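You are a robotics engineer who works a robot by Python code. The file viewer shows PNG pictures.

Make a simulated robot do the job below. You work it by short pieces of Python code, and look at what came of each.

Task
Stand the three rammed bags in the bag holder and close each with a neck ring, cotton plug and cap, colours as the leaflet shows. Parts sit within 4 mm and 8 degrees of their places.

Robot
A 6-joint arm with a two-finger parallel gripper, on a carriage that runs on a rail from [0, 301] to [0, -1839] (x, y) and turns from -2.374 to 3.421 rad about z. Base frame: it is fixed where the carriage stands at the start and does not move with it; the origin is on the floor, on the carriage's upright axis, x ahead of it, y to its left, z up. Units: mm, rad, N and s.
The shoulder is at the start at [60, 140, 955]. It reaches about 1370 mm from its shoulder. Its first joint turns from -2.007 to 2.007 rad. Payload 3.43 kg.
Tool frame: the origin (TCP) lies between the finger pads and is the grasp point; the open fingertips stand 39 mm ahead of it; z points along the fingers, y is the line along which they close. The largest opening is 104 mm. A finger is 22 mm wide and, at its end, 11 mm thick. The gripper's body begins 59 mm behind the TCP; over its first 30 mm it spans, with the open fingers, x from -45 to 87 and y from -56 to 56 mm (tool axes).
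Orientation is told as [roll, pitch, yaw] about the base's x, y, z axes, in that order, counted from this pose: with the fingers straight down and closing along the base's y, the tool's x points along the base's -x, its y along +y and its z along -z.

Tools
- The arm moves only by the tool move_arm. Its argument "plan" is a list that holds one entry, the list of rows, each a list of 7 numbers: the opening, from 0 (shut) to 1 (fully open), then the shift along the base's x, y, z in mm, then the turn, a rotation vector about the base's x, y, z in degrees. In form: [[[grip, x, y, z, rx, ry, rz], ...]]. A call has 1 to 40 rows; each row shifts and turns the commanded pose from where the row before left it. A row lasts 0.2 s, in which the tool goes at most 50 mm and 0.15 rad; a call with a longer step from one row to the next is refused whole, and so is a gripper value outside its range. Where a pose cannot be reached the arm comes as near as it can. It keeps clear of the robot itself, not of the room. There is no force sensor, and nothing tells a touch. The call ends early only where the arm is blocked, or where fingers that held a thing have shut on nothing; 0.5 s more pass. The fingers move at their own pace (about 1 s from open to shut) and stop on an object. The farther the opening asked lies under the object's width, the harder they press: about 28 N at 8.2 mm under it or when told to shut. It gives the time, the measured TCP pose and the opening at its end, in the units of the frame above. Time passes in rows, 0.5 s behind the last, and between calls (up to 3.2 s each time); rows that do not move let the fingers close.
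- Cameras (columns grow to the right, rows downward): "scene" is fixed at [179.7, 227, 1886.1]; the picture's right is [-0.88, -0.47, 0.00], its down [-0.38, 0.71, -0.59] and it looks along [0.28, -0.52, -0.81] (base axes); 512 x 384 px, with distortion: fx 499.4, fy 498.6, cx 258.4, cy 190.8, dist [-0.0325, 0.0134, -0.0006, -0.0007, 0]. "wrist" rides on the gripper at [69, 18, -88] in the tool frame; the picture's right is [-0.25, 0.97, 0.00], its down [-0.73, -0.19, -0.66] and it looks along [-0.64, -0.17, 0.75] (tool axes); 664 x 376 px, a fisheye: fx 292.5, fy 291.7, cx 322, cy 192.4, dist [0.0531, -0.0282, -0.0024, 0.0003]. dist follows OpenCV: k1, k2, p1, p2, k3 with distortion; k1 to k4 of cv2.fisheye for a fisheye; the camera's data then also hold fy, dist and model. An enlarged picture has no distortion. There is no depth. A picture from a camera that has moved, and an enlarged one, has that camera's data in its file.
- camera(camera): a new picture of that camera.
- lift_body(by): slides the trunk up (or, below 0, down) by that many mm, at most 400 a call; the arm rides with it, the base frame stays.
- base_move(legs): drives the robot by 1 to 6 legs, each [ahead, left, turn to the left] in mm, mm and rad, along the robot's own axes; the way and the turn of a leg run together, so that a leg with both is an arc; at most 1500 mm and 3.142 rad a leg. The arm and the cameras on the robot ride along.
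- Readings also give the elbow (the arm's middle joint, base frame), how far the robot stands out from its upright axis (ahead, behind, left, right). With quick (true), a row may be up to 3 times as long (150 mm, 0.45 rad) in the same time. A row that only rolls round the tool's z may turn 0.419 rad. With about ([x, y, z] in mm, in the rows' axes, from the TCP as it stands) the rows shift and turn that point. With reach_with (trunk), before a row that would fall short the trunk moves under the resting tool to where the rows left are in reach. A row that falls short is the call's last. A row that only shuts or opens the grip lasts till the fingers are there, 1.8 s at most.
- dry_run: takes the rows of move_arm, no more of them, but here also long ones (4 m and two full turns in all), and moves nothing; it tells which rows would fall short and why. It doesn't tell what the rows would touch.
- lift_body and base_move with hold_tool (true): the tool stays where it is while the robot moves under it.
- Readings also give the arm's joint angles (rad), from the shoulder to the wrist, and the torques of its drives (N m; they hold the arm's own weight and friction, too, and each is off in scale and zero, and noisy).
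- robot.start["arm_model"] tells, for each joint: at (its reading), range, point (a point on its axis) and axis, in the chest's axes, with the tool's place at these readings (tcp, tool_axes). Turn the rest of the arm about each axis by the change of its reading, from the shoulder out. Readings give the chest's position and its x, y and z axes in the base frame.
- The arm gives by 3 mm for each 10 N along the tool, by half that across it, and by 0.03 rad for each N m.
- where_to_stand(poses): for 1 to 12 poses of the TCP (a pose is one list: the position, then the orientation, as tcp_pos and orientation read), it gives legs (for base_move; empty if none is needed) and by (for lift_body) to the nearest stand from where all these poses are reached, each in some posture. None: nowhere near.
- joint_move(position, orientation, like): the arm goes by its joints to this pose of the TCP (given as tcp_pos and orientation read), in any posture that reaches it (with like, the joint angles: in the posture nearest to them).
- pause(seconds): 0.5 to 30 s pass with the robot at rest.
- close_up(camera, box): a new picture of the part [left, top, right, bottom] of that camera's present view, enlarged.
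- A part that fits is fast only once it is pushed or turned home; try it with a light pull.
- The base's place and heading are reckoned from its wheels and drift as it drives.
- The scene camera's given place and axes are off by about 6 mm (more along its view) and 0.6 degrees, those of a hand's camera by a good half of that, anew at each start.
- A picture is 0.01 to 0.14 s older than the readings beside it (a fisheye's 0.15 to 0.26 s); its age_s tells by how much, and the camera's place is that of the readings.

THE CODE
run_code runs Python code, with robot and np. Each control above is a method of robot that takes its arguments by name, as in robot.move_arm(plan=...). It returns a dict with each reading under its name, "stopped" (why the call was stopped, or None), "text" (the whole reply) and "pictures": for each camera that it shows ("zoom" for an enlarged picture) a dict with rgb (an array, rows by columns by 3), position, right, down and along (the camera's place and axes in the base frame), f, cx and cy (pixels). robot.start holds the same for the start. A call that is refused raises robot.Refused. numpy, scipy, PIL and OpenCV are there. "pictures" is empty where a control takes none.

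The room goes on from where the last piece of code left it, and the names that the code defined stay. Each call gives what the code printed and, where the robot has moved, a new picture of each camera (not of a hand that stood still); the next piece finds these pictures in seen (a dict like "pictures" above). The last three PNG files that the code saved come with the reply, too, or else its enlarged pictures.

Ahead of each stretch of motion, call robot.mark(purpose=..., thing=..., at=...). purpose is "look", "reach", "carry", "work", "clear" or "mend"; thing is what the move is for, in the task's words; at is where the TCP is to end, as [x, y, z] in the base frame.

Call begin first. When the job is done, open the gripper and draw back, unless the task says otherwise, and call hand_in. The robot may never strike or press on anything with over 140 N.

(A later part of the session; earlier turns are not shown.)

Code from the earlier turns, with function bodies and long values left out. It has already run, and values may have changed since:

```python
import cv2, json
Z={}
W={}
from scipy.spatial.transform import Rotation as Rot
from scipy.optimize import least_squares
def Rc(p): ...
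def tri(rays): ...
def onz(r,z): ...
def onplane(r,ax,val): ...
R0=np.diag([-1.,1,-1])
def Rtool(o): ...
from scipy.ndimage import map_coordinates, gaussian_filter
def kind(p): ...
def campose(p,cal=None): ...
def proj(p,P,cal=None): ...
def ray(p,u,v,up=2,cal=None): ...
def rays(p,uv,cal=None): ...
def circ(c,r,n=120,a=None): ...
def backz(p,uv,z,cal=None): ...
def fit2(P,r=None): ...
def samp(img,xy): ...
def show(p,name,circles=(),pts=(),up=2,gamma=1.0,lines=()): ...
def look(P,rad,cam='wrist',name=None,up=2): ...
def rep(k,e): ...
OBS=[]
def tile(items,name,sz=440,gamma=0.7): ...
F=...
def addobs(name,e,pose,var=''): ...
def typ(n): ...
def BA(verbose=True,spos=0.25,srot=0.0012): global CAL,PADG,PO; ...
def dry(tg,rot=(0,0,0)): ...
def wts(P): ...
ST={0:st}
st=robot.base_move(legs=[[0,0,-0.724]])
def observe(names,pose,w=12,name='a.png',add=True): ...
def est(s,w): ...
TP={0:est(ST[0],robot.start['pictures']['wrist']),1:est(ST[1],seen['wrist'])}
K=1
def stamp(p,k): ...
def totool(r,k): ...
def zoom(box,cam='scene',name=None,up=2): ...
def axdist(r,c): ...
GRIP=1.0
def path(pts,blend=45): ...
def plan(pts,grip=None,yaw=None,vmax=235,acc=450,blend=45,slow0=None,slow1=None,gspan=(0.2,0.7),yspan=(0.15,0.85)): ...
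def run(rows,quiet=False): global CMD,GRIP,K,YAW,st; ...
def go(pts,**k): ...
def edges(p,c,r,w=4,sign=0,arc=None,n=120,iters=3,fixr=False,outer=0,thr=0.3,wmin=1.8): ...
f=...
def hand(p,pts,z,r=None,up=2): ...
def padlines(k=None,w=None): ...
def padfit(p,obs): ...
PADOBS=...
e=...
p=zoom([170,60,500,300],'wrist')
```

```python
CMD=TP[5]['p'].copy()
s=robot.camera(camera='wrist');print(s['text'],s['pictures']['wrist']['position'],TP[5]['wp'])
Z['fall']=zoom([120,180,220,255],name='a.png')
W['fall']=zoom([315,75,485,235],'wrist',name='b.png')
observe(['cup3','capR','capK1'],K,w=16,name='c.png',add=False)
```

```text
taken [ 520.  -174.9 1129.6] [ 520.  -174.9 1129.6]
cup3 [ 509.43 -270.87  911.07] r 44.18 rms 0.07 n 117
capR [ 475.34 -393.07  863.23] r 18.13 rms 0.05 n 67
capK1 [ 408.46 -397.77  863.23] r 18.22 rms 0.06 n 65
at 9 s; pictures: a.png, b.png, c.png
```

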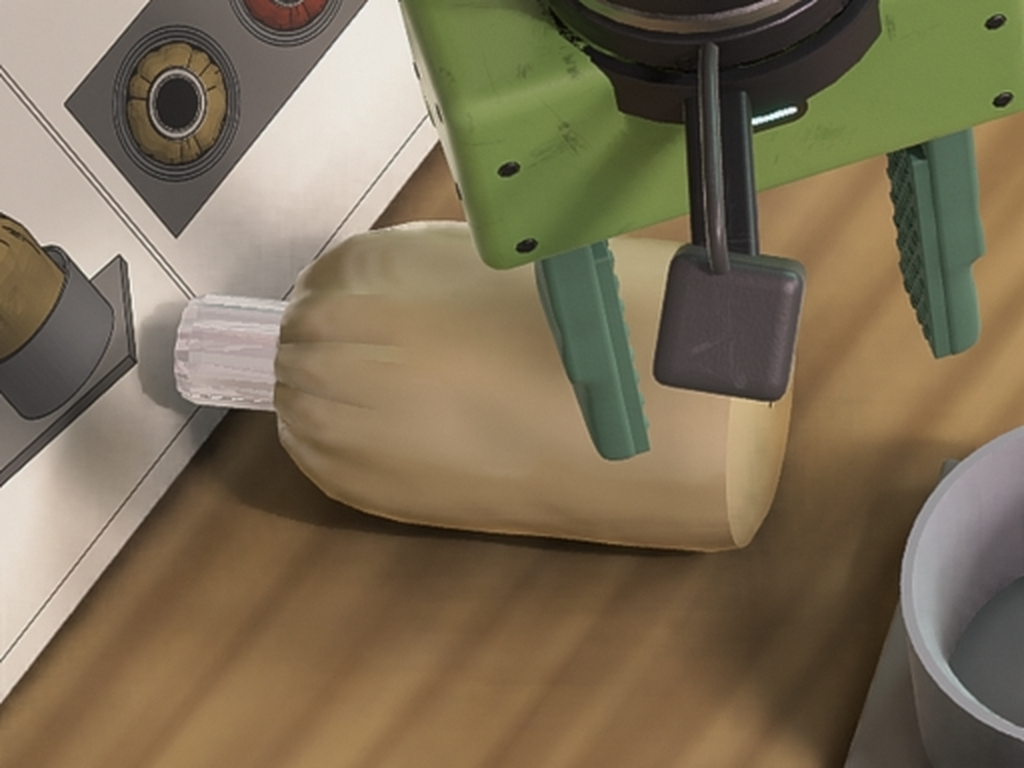

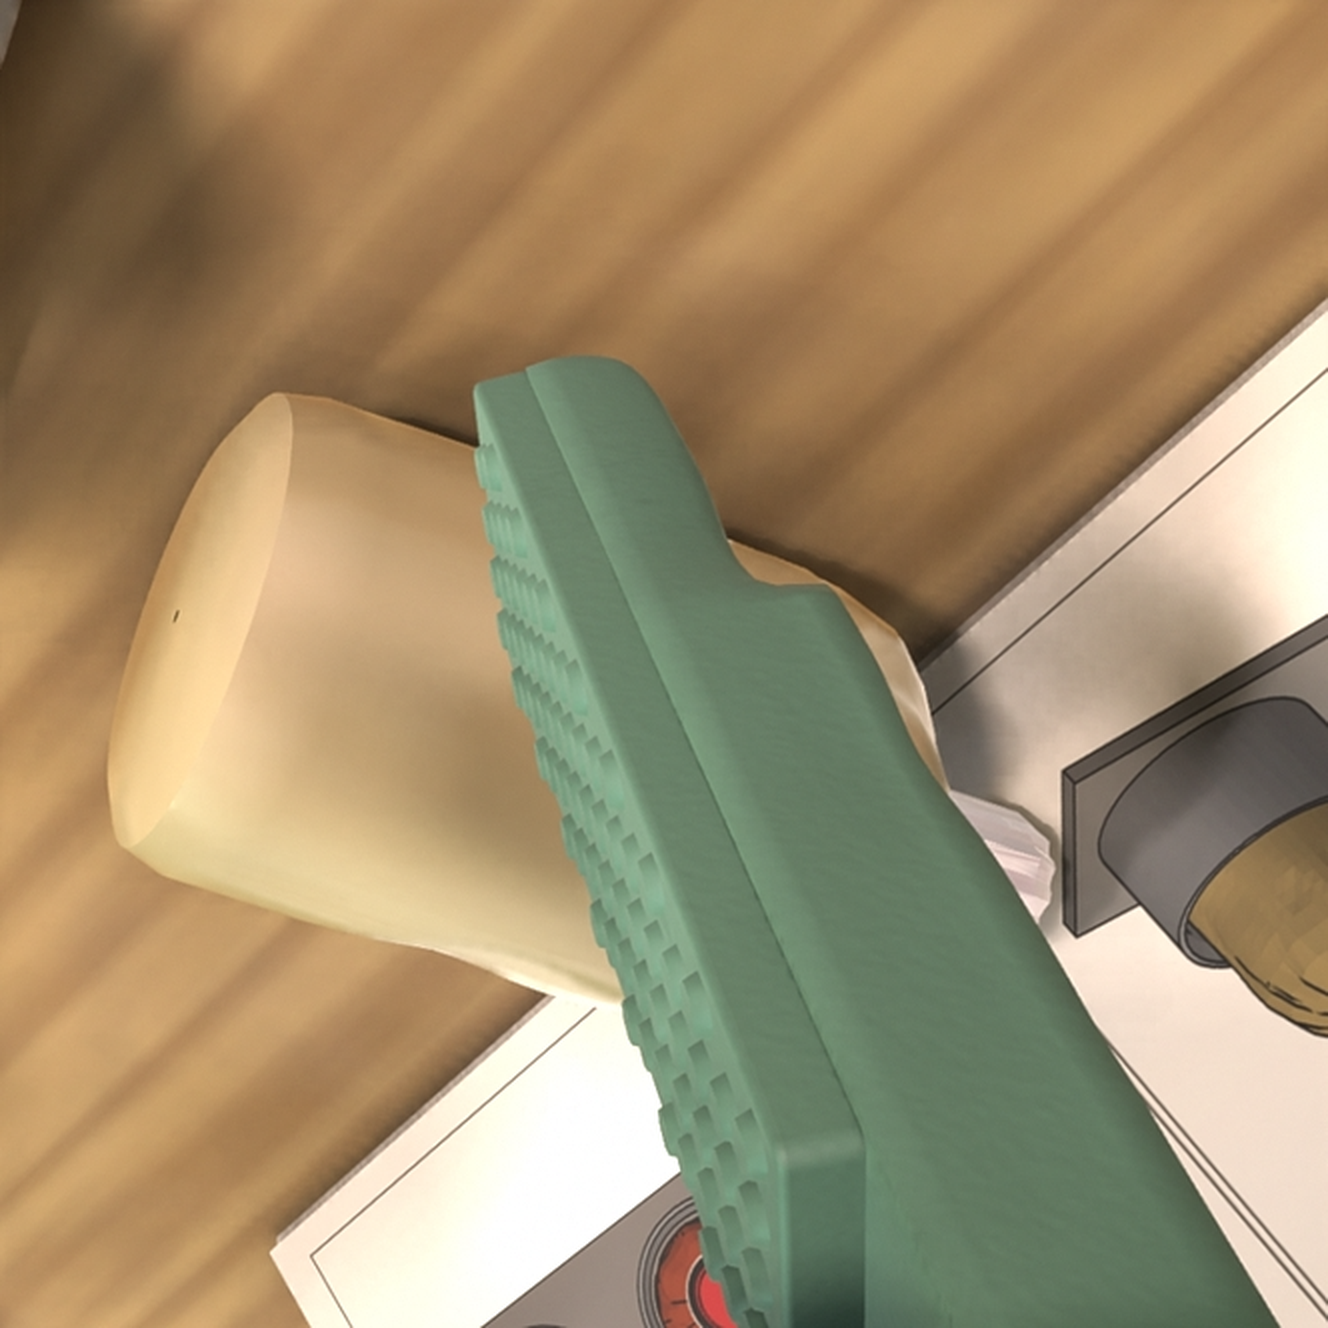

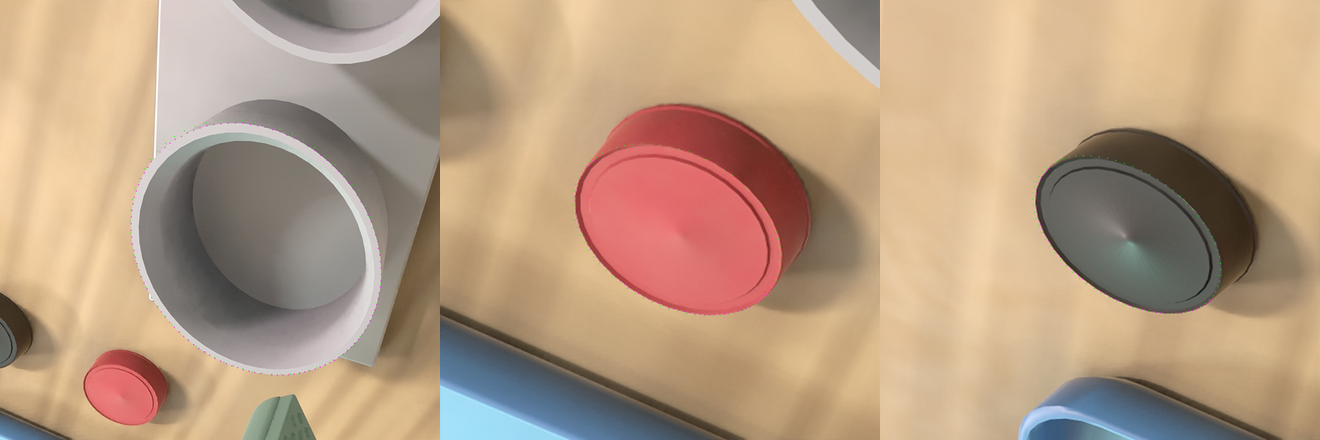

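```python
def observe(names,pose,w=12,name='/tmp/x.bmp',add=True):
    items=[]
    for k in names:
        f=F[k];p=look(f[:3],f[3]*1.2+12)
        try:
            if k.startswith('cup'): e=edges(p,f[:3],f[3],w=w,sign=-1,iters=5)
            else: e=edges(p,f[:3],f[3],w=w,arc=[80,280],outer=1,thr=0.25,wmin=6,iters=4)
        except Exception as ex:
            print(k,'failed',ex);items.append((p,[(f[:3],f[3])],[]));continue
        if add:addobs(k,e,pose)
        else:rep(k,e)
        items.append((p,[(f[:3],f[3])],[e['uv']]))
    tile(items,name)
observe(['cup3','capR','capK1','ringC'],K,w=16)
BA(True,0.6,0.0008)
print('bottom centre',*tri([ray(W['fall'],176,616),ray(Z['fall'],771,401)]))
print('neck tip',onz(ray(Z['fall'],187,349),885),onz(ray(Z['fall'],771,401),885))
for a,b in [((1075,782),(136,360)),((1078,935),(127,262)),((1062,772),(131,354))]:print('leaf',*tri([ray(W['fall'],*a),ray(Z['fall'],*b)]))
print('leaflet corner now',onz(ray(W['fall'],272,1250),851),'before',onz(ray(W['tan1b'],868,884),851),tri([ray(W['fall'],272,1250),ray(W['tan1b'],868,884),ray(W['bags'],1116,640)]))
print('inner corner',tri([ray(W['fall'],311,1260),ray(W['tan1b'],918,874),ray(Z['tan1'],278,340),ray(W['tan1'],928,617)]))
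print('panel corners',tri([ray(W['tan1b'],1046,990),ray(Z['tan1'],181,245),ray(W['tan1'],1054,792)]),tri([ray(W['tan1b'],1203,1212),ray(Z['tan1'],68,87),ray(W['tan1'],1196,1073)]))
print('far corner',onz(ray(W['fl'],1030,600),851))
for q in [(350,432),(335,340),(280,205),(283,265)]:print('box',onplane(totool(ray(Z['hand'],*q),2),1,56))
for q in [(372,180),(612,175),(362,125),(620,100),(320,90),(278,5)]:print('wrist',axdist(ray(Z['hand'],*q),TP[2]['p']))
a=robot.start['pictures']['scene']['rgb'].astype(float);b=robot.camera(camera='scene')['pictures']['scene']['rgb'].astype(float)
print('leaflet shift px',cv2.phaseCorrelate(a[150:300,0:120].mean(2),b[150:300,0:120].mean(2)))
```

```text
cup3@5 [ 509.43 -270.87  911.07] r 44.18 rms 0.07 n 118
capR@5 [ 475.34 -393.05  863.23] r 18.14 rms 0.04 n 65
capK1@5 [ 408.46 -397.76  863.23] r 18.23 rms 0.06 n 65
ringC@5 [ 448.07 -672.77  877.95] r 15.67 rms 0.15 n 49
scene [ 1.59 -0.61 -5.23  3.4  10.08  1.27] wrist [-1.07  0.09 -2.19  4.99  0.67  8.56] +- [0.18 0.43 1.22 0.88 0.98 1.04] pad [ 10.53 -29.94  38.64   0.37]
{'cap': 18.3, 'cup': 44.49, 'ring': 15.8, 'ringin': 14.24}
capK1 [ 408.52 -399.26  862.12   18.3 ] +- [0.57 0.86] 1.44
capK2 [ 803.04 -557.39  862.12   18.3 ] +- [0.92 1.18] 1.44
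capR [ 475.74 -394.58  862.12   18.3 ] +- [0.58 0.85] 1.44
cup1 [451.97 -59.04 910.11  44.49] +- [0.58 0.55] 1.4
cup2 [ 480.95 -165.22  910.11   44.49] +- [0.56 0.63] 1.4
cup3 [ 509.74 -271.33  910.11   44.49] +- [0.57 0.73] 1.4
ringA [ 617.34 -595.91  876.76   15.8 ] +- [0.76 1.13] 1.45
ringB [ 629.28 -677.04  876.76   15.8 ] +- [0.82 1.24] 1.45
ringC [ 448.17 -678.75  876.76   15.8 ] +- [0.74 1.22] 1.45
pose 0 [-0.08 -0.28 -0.1   0.5  -0.07  0.11]
pose 1 [0.35 0.04 0.73 0.92 0.05 1.84]
pose 2 [-0.17  0.69  0.9  -0.21 -0.41 -0.93]
pose 3 [-0.08  0.15 -0.58  0.06 -0.11 -0.03]
pose 5 [ 0.21 -0.8  -0.88 -4.57  0.66 -0.18]
bottom centre [ 595.41 -266.54  928.17] [3.69 3.69]
neck tip [ 740.58 -238.05  885.  ] [ 610.45 -290.03  885.  ]
leaf [ 751.96 -231.98  880.67] [0.15 0.15]
leaf [ 760.68 -246.08  897.88] [0.28 0.28]
leaf [ 757.33 -234.95  872.87] [1.36 1.36]
leaflet corner now [ 740.18 -414.21  851.  ] before [ 717.75 -412.4   851.  ] (array([ 718.03, -404.69,  862.17]), array([11.39,  6.13,  6.06]))
inner corner (array([ 716.54, -393.87,  873.61]), array([12.22,  4.71,  3.58,  5.29]))
panel corners (array([ 735.78, -395.49,  891.85]), array([0.33, 0.4 , 0.19])) (array([ 758.71, -396.34,  930.93]), array([0.54, 0.33, 0.22]))
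far corner [732.58   8.03 851.  ]
box [ 43.62  56.   -86.19]
box [  50.02   56.   -128.79]
box [  -6.54   56.   -124.22]
box [-27.63  56.   -80.66]
wrist (31.24, 1151.6)
wrist (-32.48, 1142.5)
wrist (31.29, 1171.9)
wrist (-36.71, 1170.0)
wrist (40.33, 1186.8)
wrist (46.71, 1217.9)
leaflet shift px ((-4.809063254673902, -1.3775854509262189), 0.5435399171520391)
at 9 s; pictures: 248_zoom.png, 250_zoom.png, 252_zoom.png
```

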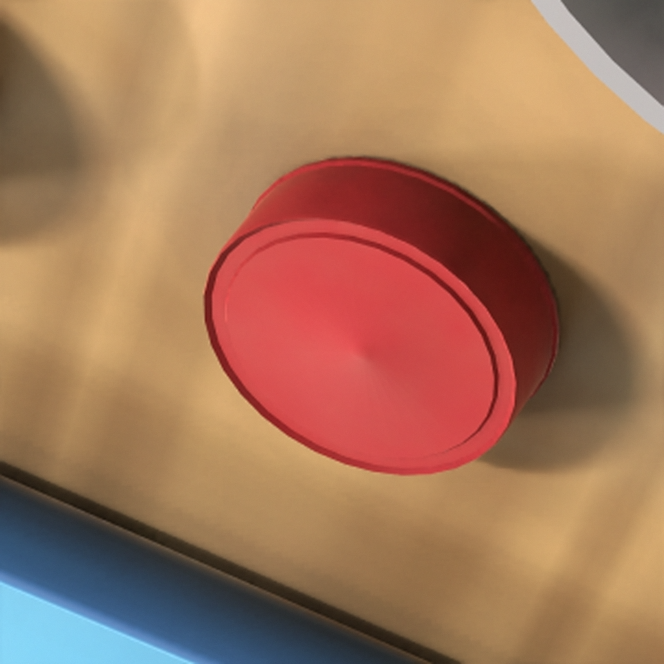

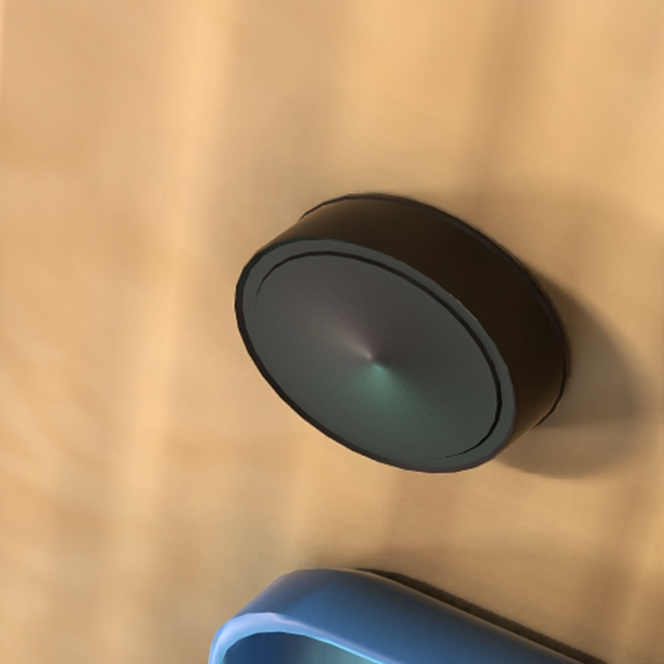

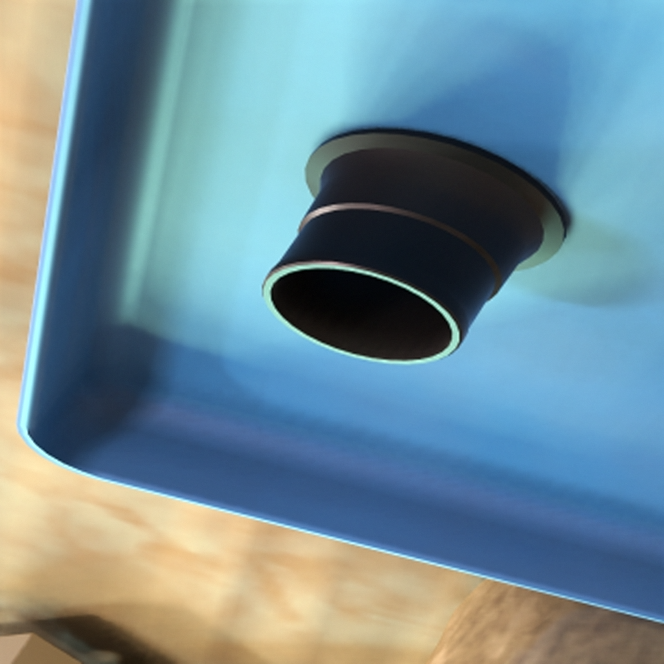

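```python
OBS=[o for o in OBS if not(o['name']=='ringC' and o['pose']==5)]
BA(True,0.6,0.0015)
B0=onz(ray(W['fall'],176,616),884.5);B1=onz(ray(Z['fall'],187,349),884.5);print(B0,B1,np.linalg.norm(B1-B0))
ax=(B1-B0)/np.linalg.norm(B1-B0);az=np.degrees(np.arctan2(ax[1],ax[0]));print('az',az)
RCMD=Rot.from_matrix(TP[5]['R'])
def ori(yaw,pitch=0): return Rot.from_euler('ZY',[yaw,pitch],degrees=True)*Rot.from_matrix(R0)
def plan(pts,grip=None,R=None,vmax=235,acc=450,blend=45,slow0=None,slow1=None,gspan=(0.2,0.7),rspan=(0.1,0.9),wmax=36):
    S,Q=path([CMD]+list(pts),blend);L=S[-1];ds=S[1]-S[0];v=np.full(len(S),float(vmax))
    if len(pts)>1:
        Qs=gaussian_filter(np.gradient(Q,ds,axis=0),(8,0),mode='nearest');kap=np.linalg.norm(np.gradient(Qs,ds,axis=0),axis=1);v=np.minimum(v,np.sqrt(1.3*acc/np.maximum(kap,1e-6)))
    if slow0:v[S<=slow0[0]]=np.minimum(v[S<=slow0[0]],slow0[1])
    if slow1:v[S>=L-slow1[0]]=np.minimum(v[S>=L-slow1[0]],slow1[1])
    sm=lambda s,a,b:(lambda u:u*u*(3-2*u))(np.clip((s/L-a)/(b-a),0,1))
    rv=np.zeros(3) if R is None else (R*RCMD.inv()).as_rotvec(degrees=True)
    v=np.minimum(v,wmax/np.maximum(np.gradient(sm(S,*rspan),ds)*np.linalg.norm(rv),1e-6))
    v[0]=v[-1]=0
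    for i in range(1,len(v)):v[i]=min(v[i],np.sqrt(v[i-1]**2+2*acc*ds))
    for i in range(len(v)-2,-1,-1):v[i]=min(v[i],np.sqrt(v[i+1]**2+2*acc*ds))
    t=np.r_[0,np.cumsum(2*ds/(v[1:]+v[:-1]))];n=int(np.ceil(t[-1]/0.2));s=np.interp(np.linspace(0,t[-1],n+1),t,S)
    P=np.c_[[np.interp(s,S,Q[:,k]) for k in range(3)]].T
    g=GRIP+((GRIP if grip is None else grip)-GRIP)*sm(s,*gspan);y=sm(s,*rspan)
    return [[float(np.clip(g[i+1],0,1)),*map(float,P[i+1]-P[i]),*map(float,rv*(y[i+1]-y[i]))] for i in range(n)]
def advance(rows):
    global CMD,RCMD,GRIP
    for r in rows: CMD=CMD+np.array(r[1:4]);RCMD=Rot.from_rotvec(r[4:],degrees=True)*RCMD
    GRIP=rows[-1][0]
def chain(*fs):
    global CMD,RCMD,GRIP
    sv=(CMD.copy(),RCMD,GRIP);rows=[]
    try:
        for f in fs:
            r=f() if callable(f) else f;rows+=r;advance(r)
    finally: CMD,RCMD,GRIP=sv
    return rows
def run(rows):
    global CMD,RCMD,st,K
    st=robot.move_arm(plan=[rows]);advance(rows)
    w=st['pictures'].get('wrist') or robot.camera(camera='wrist')['pictures']['wrist']
    K+=1;TP[K]=est({k:v for k,v in st.items() if k!='pictures'},w);TP[K]['cmd']=CMD.copy();TP[K]['Rcmd']=RCMD
    print('K',K,'t',st['clock'],'cmd',CMD,'tcp-cmd',np.array(st['tcp_pos'])-CMD,'est-cmd',TP[K]['p']-CMD,'rot err mrad',(Rot.from_matrix(TP[K]['R'])*RCMD.inv()).as_rotvec()*1e3,'w',st['gripper_width'],'\n   q',st['joint angles'],'tq',st['joint torques'])
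    if st['stopped']:
        print(st['text']);CMD=TP[K]['p'].copy();RCMD=Rot.from_matrix(TP[K]['R']);raise RuntimeError('stopped')
    return st
AM=robot.start['arm_model']
def fk(q,s=None,pts=False):
    s=s or st;R=np.eye(3);t=np.zeros(3);Ps=[]
    for i in range(7):
        a=np.array(AM['axis'][i]);p=np.array(AM['point'][i]);Ps.append(R@p+t)
        if np.linalg.norm(a)<.5:continue
        Ri=Rot.from_rotvec(a/np.linalg.norm(a)*(q[i]-AM['at'][i])).as_matrix();t=t+R@(p-Ri@p);R=R@Ri
    C=np.array(ST[1]['chest axes']).T;c=np.array(ST[1]['chest position'])
    if pts:return np.array(Ps)@C.T+c
    return C@(R@np.array(AM['tcp'])+t)+c,C@R@np.array(AM['tool_axes']).T
def ik(P,R,q0):
    def f(q):
        p,r=fk(q);return np.r_[p-P,300*Rot.from_matrix(r@R.as_matrix().T).as_rotvec(),q[2]]
    return least_squares(f,q0).x
def simrows(rows):
    q=np.array(st['joint angles']);P=CMD.copy();R=RCMD
    for r in rows:
        P=P+np.array(r[1:4]);R=Rot.from_rotvec(r[4:],degrees=True)*R;q=ik(P,R,q);print(P.round(),q,fk(q,pts=True)[5].round())
Rg=ori(az,25);zt=Rg.as_matrix()[:,2];print(Rg.as_matrix())
G=B0+71*ax;Tg=G-16*zt
Rf=ori(40,-65);zf=Rf.as_matrix()[:,2];Tf=np.array([*F['cup3'][:2],856+71])-16*zf
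r1=lambda:plan([Tg-100*zt,Tg-60*zt],grip=1,R=Rg,rspan=(0,1))
r2=lambda:plan([Tg],vmax=120)
r3=lambda:plan([Tg+[-15,-7,40],[600,-290,1015],Tf+[0,0,85],Tf+[0,0,68]],R=Rf,rspan=(0.1,0.9))
r4=lambda:plan([Tf],vmax=120)
rows=chain(r1,r2,r3,r4);simrows(rows)
def merge(rows,n=2):
    out=[]
    for i in range(0,len(rows),n):
        g=rows[i:i+n];R=Rot.identity()
        for r in g:R=Rot.from_rotvec(r[4:],degrees=True)*R
        out.append([g[-1][0],*map(float,np.array(g)[:,1:4].sum(0)),*map(float,R.as_rotvec(degrees=True))])
    return out
print(len(rows),robot.dry_run(plan=[merge(rows)])['text'])
```

```text
scene [ 1.57 -0.84 -5.12  3.13 10.1   1.2 ] wrist [-1.05  0.04 -2.05  4.84  0.58  8.6 ] +- [0.2  0.45 1.23 1.21 1.19 1.18] pad [ 10.52 -29.87  38.64   0.32]
{'cap': 18.3, 'cup': 44.5, 'ring': 15.8, 'ringin': 14.24}
capK1 [ 408.5  -399.21  862.01   18.3 ] +- [0.58 0.87] 1.46
capK2 [ 802.95 -557.26  862.01   18.3 ] +- [0.95 1.19] 1.46
capR [ 475.72 -394.5   862.01   18.3 ] +- [0.6  0.86] 1.46
cup1 [452.   -59.07 909.87  44.5 ] +- [0.58 0.55] 1.42
cup2 [ 480.98 -165.27  909.87   44.5 ] +- [0.56 0.63] 1.42
cup3 [ 509.76 -271.42  909.87   44.5 ] +- [0.57 0.73] 1.42
ringA [ 617.27 -595.76  876.72   15.8 ] +- [0.79 1.14] 1.47
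ringB [ 629.2  -676.85  876.72   15.8 ] +- [0.86 1.26] 1.47
ringC [ 448.14 -678.62  876.72   15.8 ] +- [0.77 1.24] 1.47
pose 0 [ 0.   -0.33 -0.03  0.78 -0.15 -0.02]
pose 1 [0.22 0.06 0.67 1.18 0.35 2.06]
pose 2 [-0.14  0.46  0.82 -0.33 -0.46 -1.2 ]
pose 3 [-0.04  0.07 -0.62  0.28 -0.36 -0.01]
pose 5 [ 0.16 -0.29 -0.79 -2.48  0.78 -0.1 ]
[ 616.42 -284.96  884.5 ] [ 740.76 -238.19  884.5 ] 132.83625343227084
az 20.614592655028613
[[-0.85 -0.35 -0.4 ]
 [-0.32  0.94 -0.15]
 [ 0.42  0.   -0.91]]
[ 568. -234. 1039.] [-0.14  0.37 -0.    2.09 -0.    0.68  0.14] [ 569. -234. 1253.]
[ 592. -235. 1032.] [-0.17  0.41 -0.    2.04 -0.02  0.73  0.1 ] [ 599. -236. 1246.]
[ 612. -236. 1026.] [-0.19  0.45  0.    1.99 -0.05  0.79  0.03] [ 629. -237. 1239.]
[ 627. -237. 1021.] [-0.21  0.48  0.    1.94 -0.08  0.84 -0.04] [ 656. -238. 1233.]
[ 642. -238. 1016.] [-0.22  0.51 -0.    1.9  -0.12  0.9  -0.12] [ 680. -236. 1227.]
[ 655. -239. 1012.] [-0.24  0.53  0.    1.86 -0.15  0.95 -0.19] [ 703. -234. 1221.]
[ 669. -239. 1008.] [-0.26  0.56 -0.    1.82 -0.18  1.   -0.27] [ 726. -231. 1214.]
[ 683. -240. 1004.] [-0.28  0.59 -0.    1.78 -0.22  1.04 -0.35] [ 749. -226. 1207.]
[ 699. -241.  998.] [-0.3   0.62  0.    1.74 -0.26  1.09 -0.43] [ 773. -221. 1198.]
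[ 714. -244.  984.] [-0.31  0.65  0.    1.71 -0.3   1.11 -0.51] [ 795. -217. 1180.]
[ 716. -247.  961.] [-0.32  0.68 -0.    1.71 -0.33  1.1  -0.55] [ 800. -216. 1156.]
[ 713. -249.  953.] [-0.31  0.69 -0.    1.72 -0.34  1.08 -0.55] [ 798. -217. 1148.]
[ 710. -250.  946.] [-0.31  0.69 -0.    1.73 -0.34  1.07 -0.54] [ 794. -218. 1140.]
[ 701. -253.  926.] [-0.3   0.71  0.    1.76 -0.35  1.03 -0.53] [ 786. -221. 1120.]
[ 692. -256.  906.] [-0.29  0.72  0.    1.79 -0.36  0.99 -0.52] [ 777. -224. 1101.]
[ 689. -258.  899.] [-0.29  0.73 -0.    1.8  -0.37  0.97 -0.52] [ 774. -226. 1093.]
[ 686. -259.  907.] [-0.29  0.72  0.    1.8  -0.37  0.98 -0.52] [ 771. -227. 1101.]
[ 675. -264.  930.] [-0.27  0.68 -0.    1.81 -0.36  0.99 -0.55] [ 758. -233. 1125.]
[ 661. -269.  950.] [-0.24  0.63  0.    1.85 -0.29  0.91 -0.65] [ 724. -248. 1154.]
[ 651. -273.  962.] [-0.2   0.59 -0.    1.89 -0.18  0.83 -0.79] [ 693. -263. 1173.]
[ 642. -276.  972.] [-0.16  0.55 -0.    1.92 -0.05  0.75 -0.94] [ 661. -278. 1185.]
[ 634. -278.  980.] [-0.12  0.53 -0.    1.95  0.11  0.69 -1.13] [ 631. -294. 1194.]
[ 627. -281.  987.] [-0.08  0.51 -0.    1.98  0.29  0.66 -1.35] [ 602. -310. 1198.]
[ 619. -283.  994.] [-0.03  0.49  0.    2.01  0.5   0.65 -1.58] [ 573. -325. 1199.]
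[ 610. -285. 1000.] [ 0.01  0.48 -0.    2.04  0.69  0.68 -1.82] [ 544. -341. 1196.]
[ 601. -286. 1005.] [ 0.06  0.48 -0.    2.07  0.87  0.73 -2.03] [ 516. -355. 1190.]
[ 591. -287. 1010.] [ 0.1   0.48 -0.    2.1   1.01  0.8  -2.21] [ 489. -369. 1180.]
[ 580. -287. 1013.] [ 0.14  0.49 -0.    2.12  1.12  0.89 -2.37] [ 463. -381. 1166.]
[ 567. -287. 1016.] [ 0.19  0.51 -0.    2.15  1.21  0.99 -2.51] [ 437. -392. 1150.]
[ 551. -286. 1017.] [ 0.23  0.53 -0.    2.18  1.27  1.1  -2.63] [ 411. -401. 1130.]
[ 526. -283. 1017.] [ 0.28  0.55  0.    2.23  1.29  1.2  -2.74] [ 378. -408. 1109.]
[ 502. -281. 1010.] [ 0.31  0.55  0.    2.26  1.28  1.21 -2.79] [ 353. -406. 1100.]
[ 499. -281. 1002.] [ 0.32  0.56 -0.    2.27  1.28  1.2  -2.81] [ 350. -406. 1092.]
[ 499. -281.  996.] [ 0.32  0.57 -0.    2.27  1.29  1.2  -2.82] [ 350. -406. 1086.]
[ 499. -281.  978.] [ 0.32  0.6  -0.    2.28  1.3   1.19 -2.86] [ 350. -406. 1068.]
[ 499. -281.  958.] [ 0.32  0.63 -0.    2.29  1.32  1.18 -2.9 ] [ 350. -406. 1048.]
[ 499. -281.  940.] [ 0.32  0.66  0.    2.29  1.33  1.17 -2.94] [ 350. -406. 1031.]
[ 499. -281.  934.] [ 0.32  0.67 -0.    2.3   1.33  1.17 -2.95] [ 350. -406. 1024.]
38 every row is in reach
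at 9 s; pictures: scene, wrist
```

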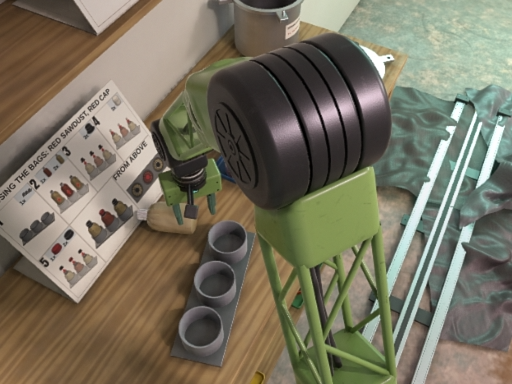

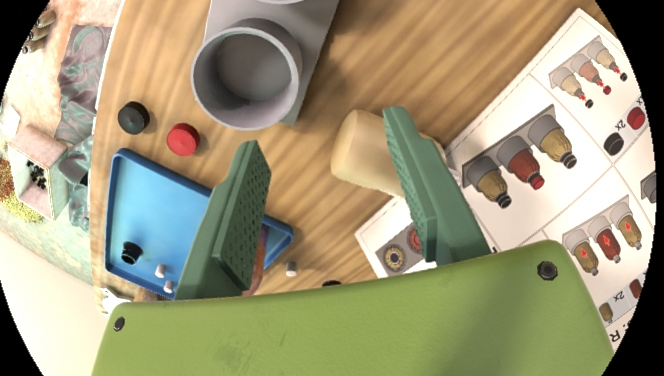

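```python
robot.mark(purpose='mend',thing='fallen tan bag',at=[float(v) for v in Tg])
go([Tg-95*zt,Tg-60*zt],grip=1,R=Rg,rspan=(0,1),wmax=40)
W['lie']=look(B0+66*ax,95,name='a.png')
Z['lie']=look(B0+66*ax+[0,0,50],150,'scene',name='b.png')
```

```text
K 6 t 12.0 cmd [ 712.94 -248.65  953.38] tcp-cmd [-0.84  1.25  1.02] est-cmd [-0.34  0.43  0.75] rot err mrad [-0.46  1.27 -1.8 ] w 103.7 
   q [-0.314, 0.686, 0.0, 1.721, -0.335, 1.087, -0.546] tq [-0.33, -55.72, 0.97, -12.24, -0.24, 0.66, -0.05]
at 12 s; pictures: scene, wrist, a.png, b.png
```

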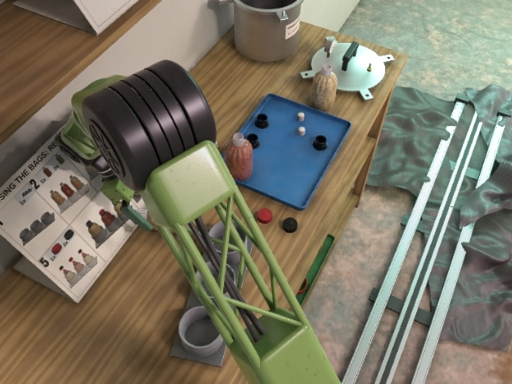

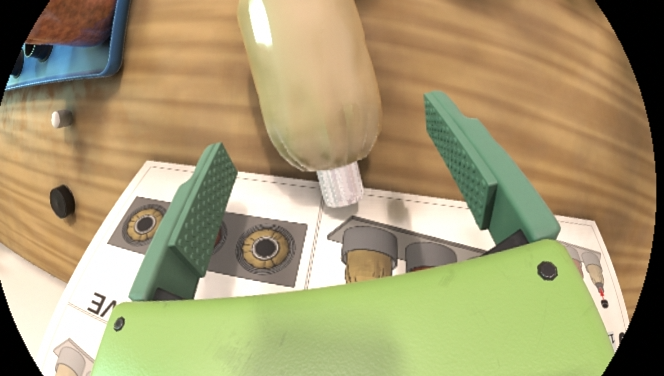

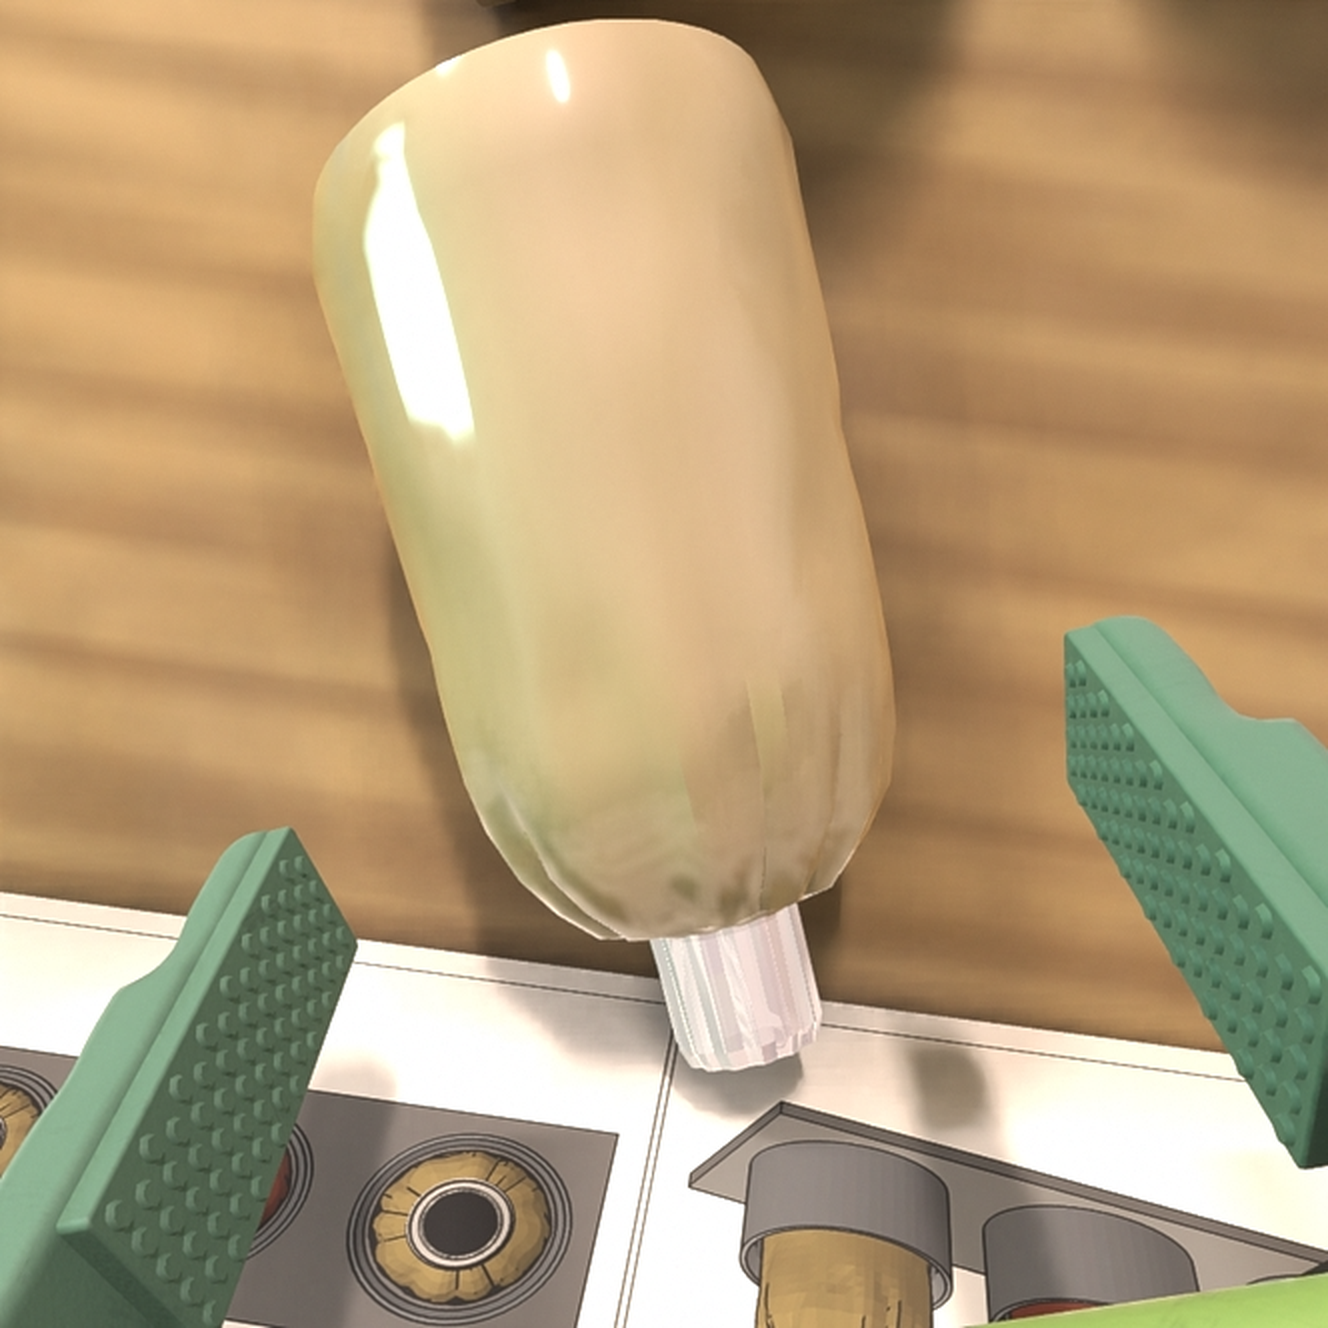

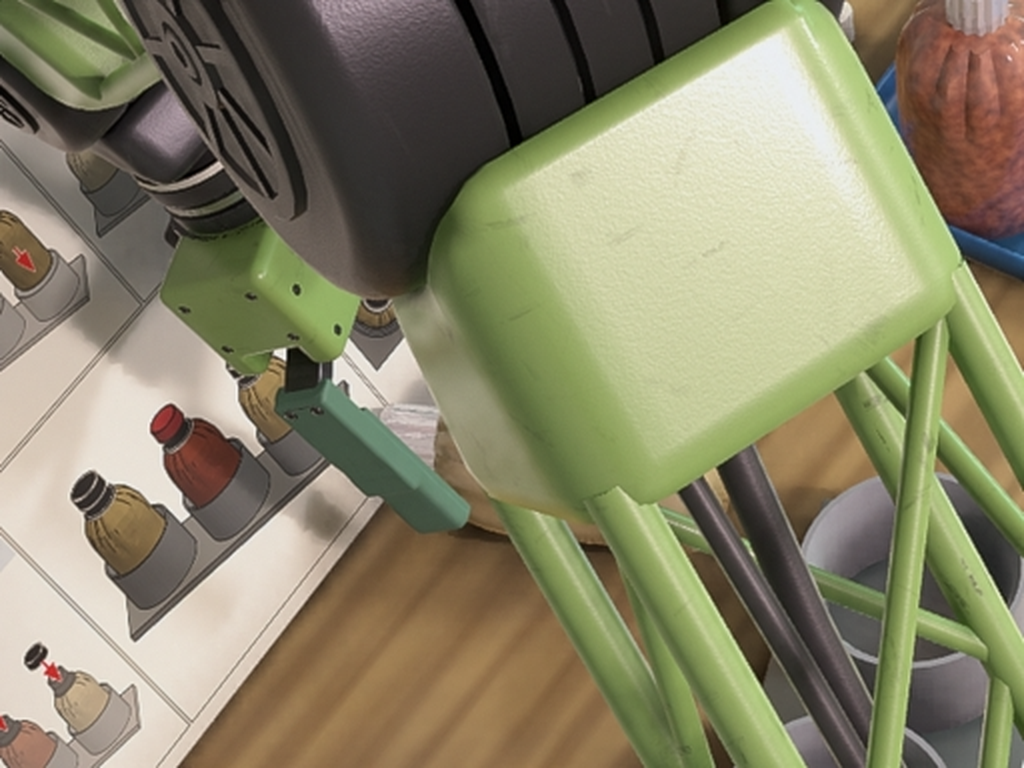

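```python
sil=[(W['lie'],q) for q in [(318,290),(355,410),(395,545),(432,655),(462,770),(793,150),(817,285),(840,410),(868,555),(890,680)]]+[(W['fall'],q) for q in [(335,400),(470,445),(735,540),(170,878),(300,922),(430,947),(560,997)]]+[(Z['fall'],q) for q in [(700,549),(550,538),(420,525),(450,221),(640,238)]]
nk=[(W['lie'],q) for q in [(652,945),(677,1035),(799,910),(822,1005)]]+[(Z['fall'],q) for q in [(215,295),(275,299),(205,406),(265,410)]]
def axres(r,P,a):
    o,d=r;n=np.cross(d,a);n/=np.linalg.norm(n);t=np.linalg.lstsq(np.c_[d,-a],P-o,rcond=None)[0];return abs((P-o)@n),t[1]
def mk(x):
    a=np.array([np.cos(x[2])*np.cos(x[3]),np.sin(x[2])*np.cos(x[3]),np.sin(x[3])]);return B0+x[0]*np.cross([0,0,1],ax)+[0,0,x[1]],a
def f(x):
    P,a=mk(x);return [axres(ray(p,*q),P,a)[0]-x[4] for p,q in sil]+[axres(ray(p,*q),P,a)[0]-13.1 for p,q in nk]
s=least_squares(f,[0,0,np.radians(az),0,35.6]);P,a=mk(s.x);print(s.x,P,a,np.degrees(s.x[2:4]),s.fun)
print([np.round(axres(ray(p,*q),P,a),1) for p,q in sil[:10]])
def ring3(c,a,r,n=48):
    e1=np.cross(a,[0.3,0.1,1]);e1/=np.linalg.norm(e1);e2=np.cross(a,e1);t=np.linspace(0,2*np.pi,n+1);return c+r*(np.outer(np.cos(t),e1)+np.outer(np.sin(t),e2))
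print('dot',axres(ray(W['fall'],176,616),P,a),'tip',axres(ray(Z['fall'],187,349),P,a))
P=P+a*axres(ray(W['fall'],176,616),P,a)[1]
def baglines(P,a): return [ring3(P+a*h,a,r) for h,r in [(0,33),(6,35.7),(71,35.6),(113,13),(137,12)]]
show(W['lie'],'a.png',lines=baglines(P,a));show(W['fall'],'b.png',lines=baglines(P,a));show(Z['fall'],'c.png',lines=baglines(P,a))
for k in ('ringB','ringC'):
    p=look(F[k][:3],45,'scene');rep(k,edges(p,F[k][:3],F[k][3],w=6));print(np.array(F[k]))
```

```text
[-0.89  4.41  0.37 -0.01 35.25] [ 616.74 -285.79  888.91] [ 0.93  0.36 -0.01] [21.17 -0.48] [-0.58 -0.69 -0.59 -1.15 -0.47 -0.11 -0.35 -0.48 -0.45 -0.73  0.81 -1.25 -6.38 -1.48  1.57  1.95  5.98  1.55  2.33  2.2  -0.88 -0.79 -0.44 -0.62 -0.14  0.11
 -1.23 -0.86  1.32  0.93]
[array([34.7,  6.3]), array([34.6, 22. ]), array([34.7, 40.6]), array([34.1, 56.8]), array([34.8, 74.4]), array([35.1,  6.9]), array([34.9, 23.3]), array([34.8, 39.5]), array([34.8, 59.6]), array([34.5, 77.9])]
dot (np.float64(2.947851959869252), np.float64(-0.6041711651768223)) tip (np.float64(1.4355753366495743), np.float64(131.95137403284446))
ringB [ 629.19 -676.86  876.72] r 15.78 rms 0.08 n 110
[ 629.2  -676.85  876.72   15.8 ]
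ringC [ 448.09 -678.44  876.72] r 15.84 rms 0.08 n 93
[ 448.14 -678.62  876.72   15.8 ]
at 12 s; pictures: a.png, b.png, c.png
```

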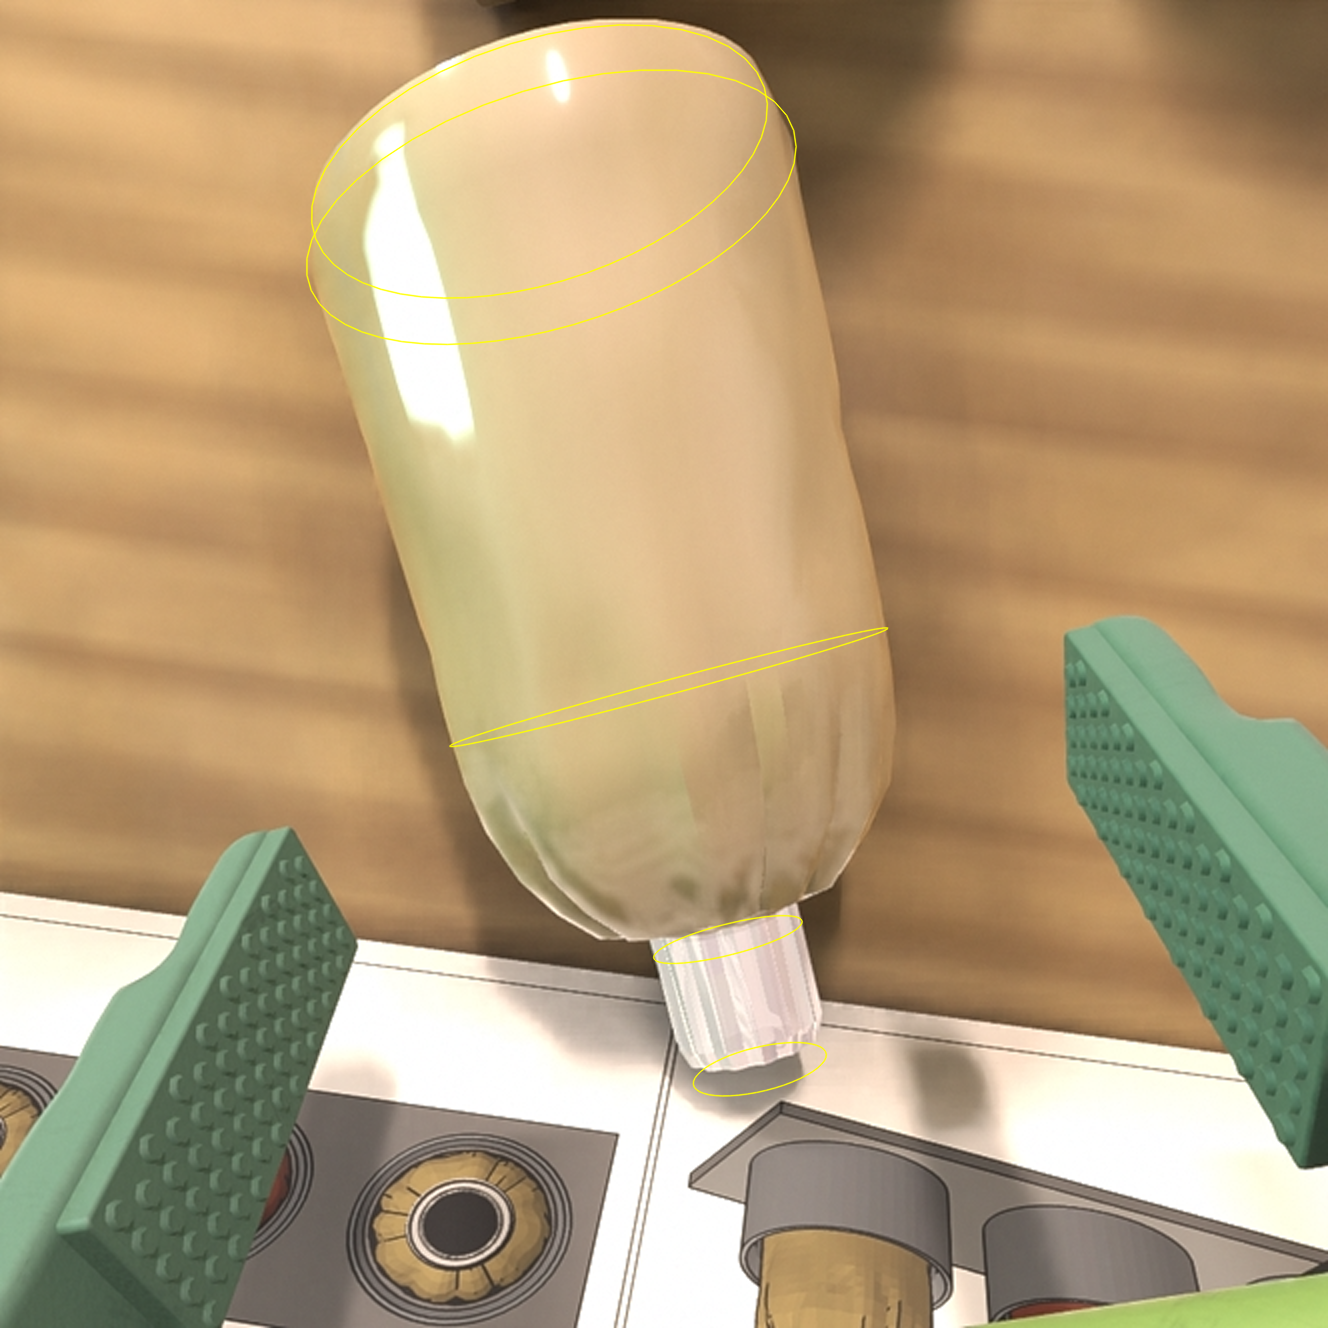

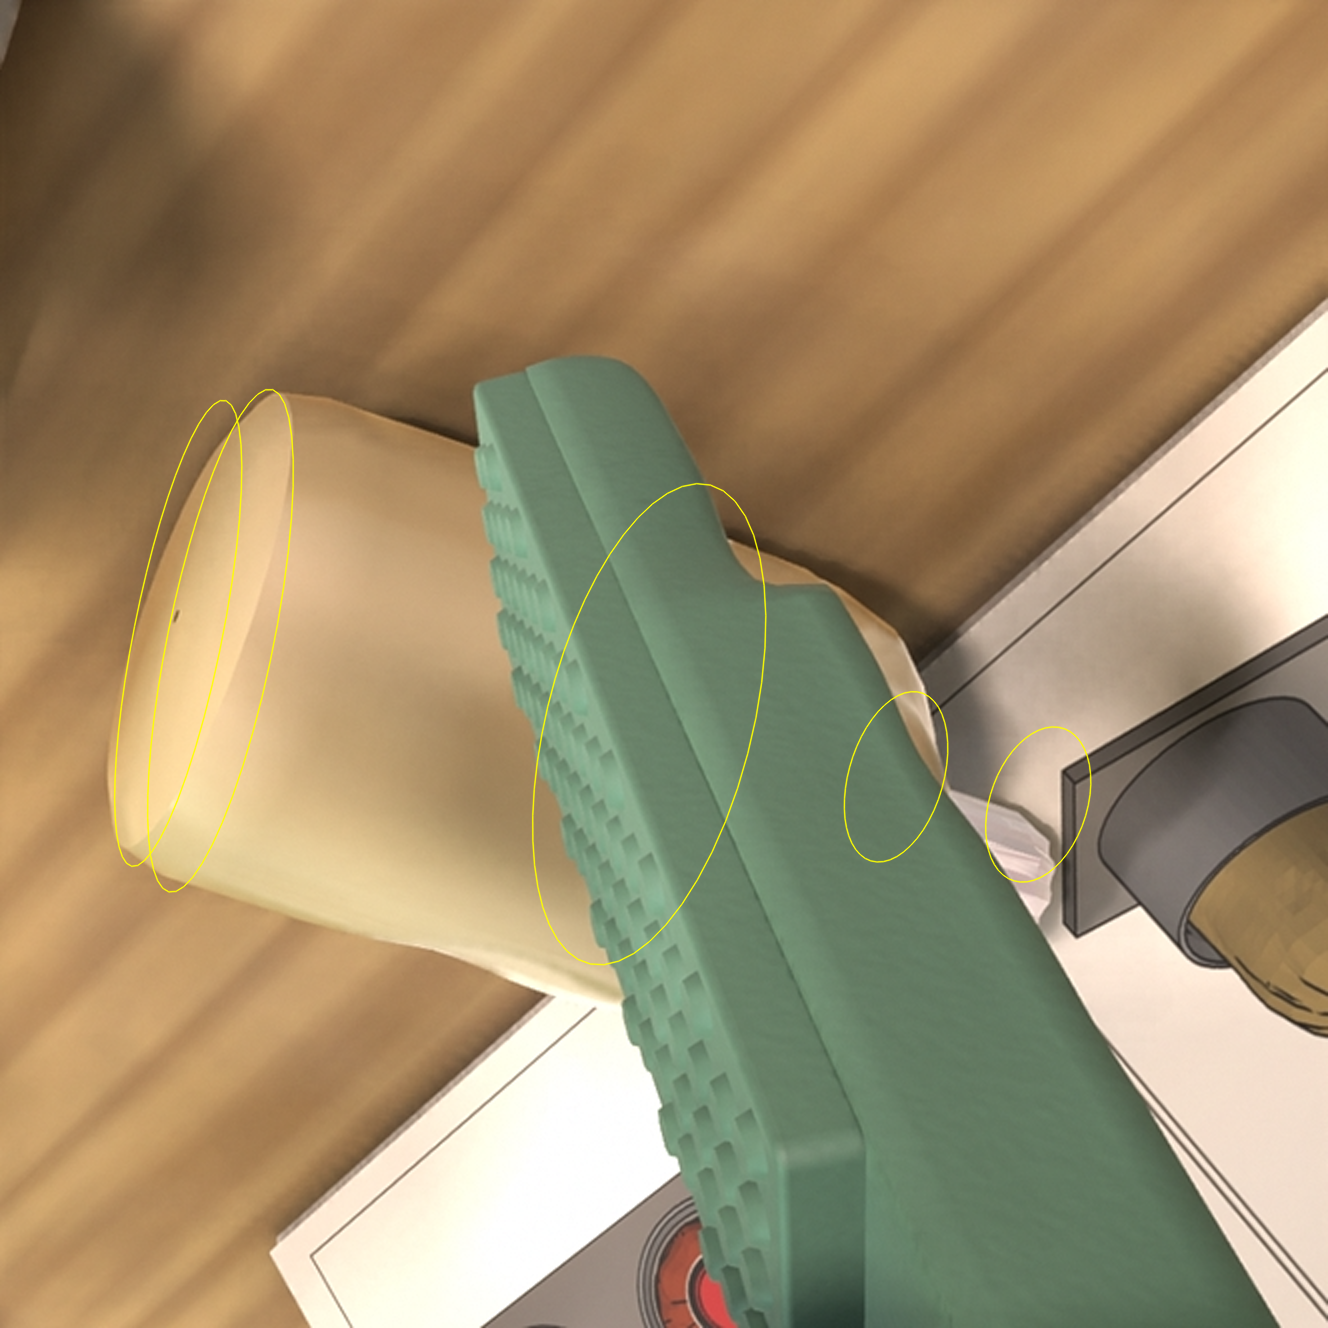

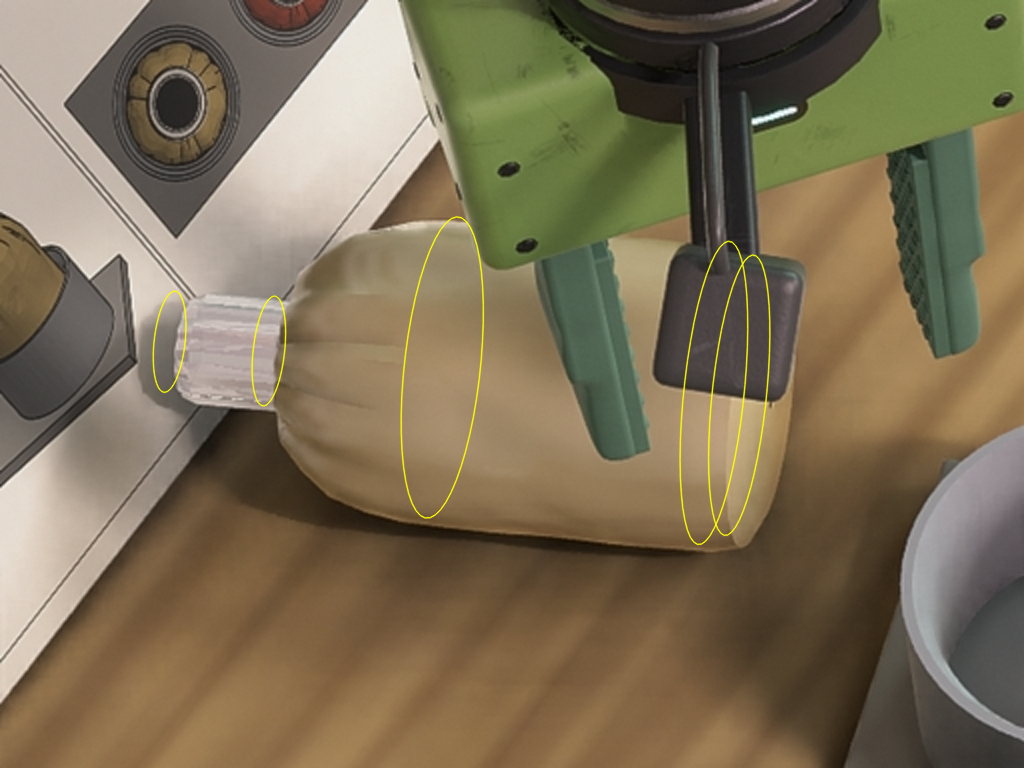

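```python
print([ (k,W[k].get('age_s')) for k in W])
OBS=[o for o in OBS if o['pose']!=5];BA(False,0.6,0.001)
sil=[x for x in sil if x[0] is not W['fall']]
s=least_squares(f,[0,0,np.radians(az),0,35.6]);P,a=mk(s.x);print(s.x,P,a,np.degrees(s.x[2:4]),s.fun)
print([np.round(axres(ray(p,*q),P,a),1) for p,q in sil[:10]])
t0=axres(ray(Z['fall'],771,402),P,a);t1=axres(ray(Z['fall'],187,349),P,a);t2=axres(ray(W['lie'],755,1044),P,a);print(t0,t1,t2)
P=P+a*t0[1]
show(W['lie'],'a.png',lines=baglines(P,a));show(Z['fall'],'c.png',lines=baglines(P,a));print(P,F['cup3'])
```

```text
[('holder', 0.164), ('bags', 0.164), ('tray', 0.164), ('fl', 0.164), ('fr', 0.164), ('cup1', 0.164), ('cup2', 0.164), ('cup3', 0.164), ('ringC', 0.164), ('capR', 0.164), ('capK1', 0.164), ('capK2', 0.164), ('tan1', 0.172), ('tan1b', 0.153), ('neck1', 0.153), ('fall', 0.168), ('lie', 0.157)]
[-1.16  0.5   0.37 -0.   35.59] [ 616.83 -286.04  885.  ] [ 0.93  0.36 -0.  ] [21.22 -0.05] [ 0.01 -0.13 -0.06 -0.66  0.02  0.24 -0.04 -0.2  -0.21 -0.53 -0.32  0.57  0.54  0.26  0.52 -0.06 -0.24 -0.05  0.18  0.01  0.43  0.13 -0.31]
[array([35.6,  4.7]), array([35.5, 20.7]), array([35.5, 39.8]), array([34.9, 56.4]), array([35.6, 74.4]), array([35.8,  5.3]), array([35.6, 22.1]), array([35.4, 38.7]), array([35.4, 59.2]), array([35.1, 77.9])]
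(np.float64(0.6301900020157348), np.float64(-7.602368108452814)) (np.float64(0.2404925358809348), np.float64(132.64399160306354)) (np.float64(0.199284379561189), np.float64(132.86909167931557))
[ 609.75 -288.79  885.01] [np.float64(509.44178399126974), np.float64(-270.8343279408469), np.float64(910.4960049935082), np.float64(44.4574672039293)]
at 12 s; pictures: a.png, c.png
```

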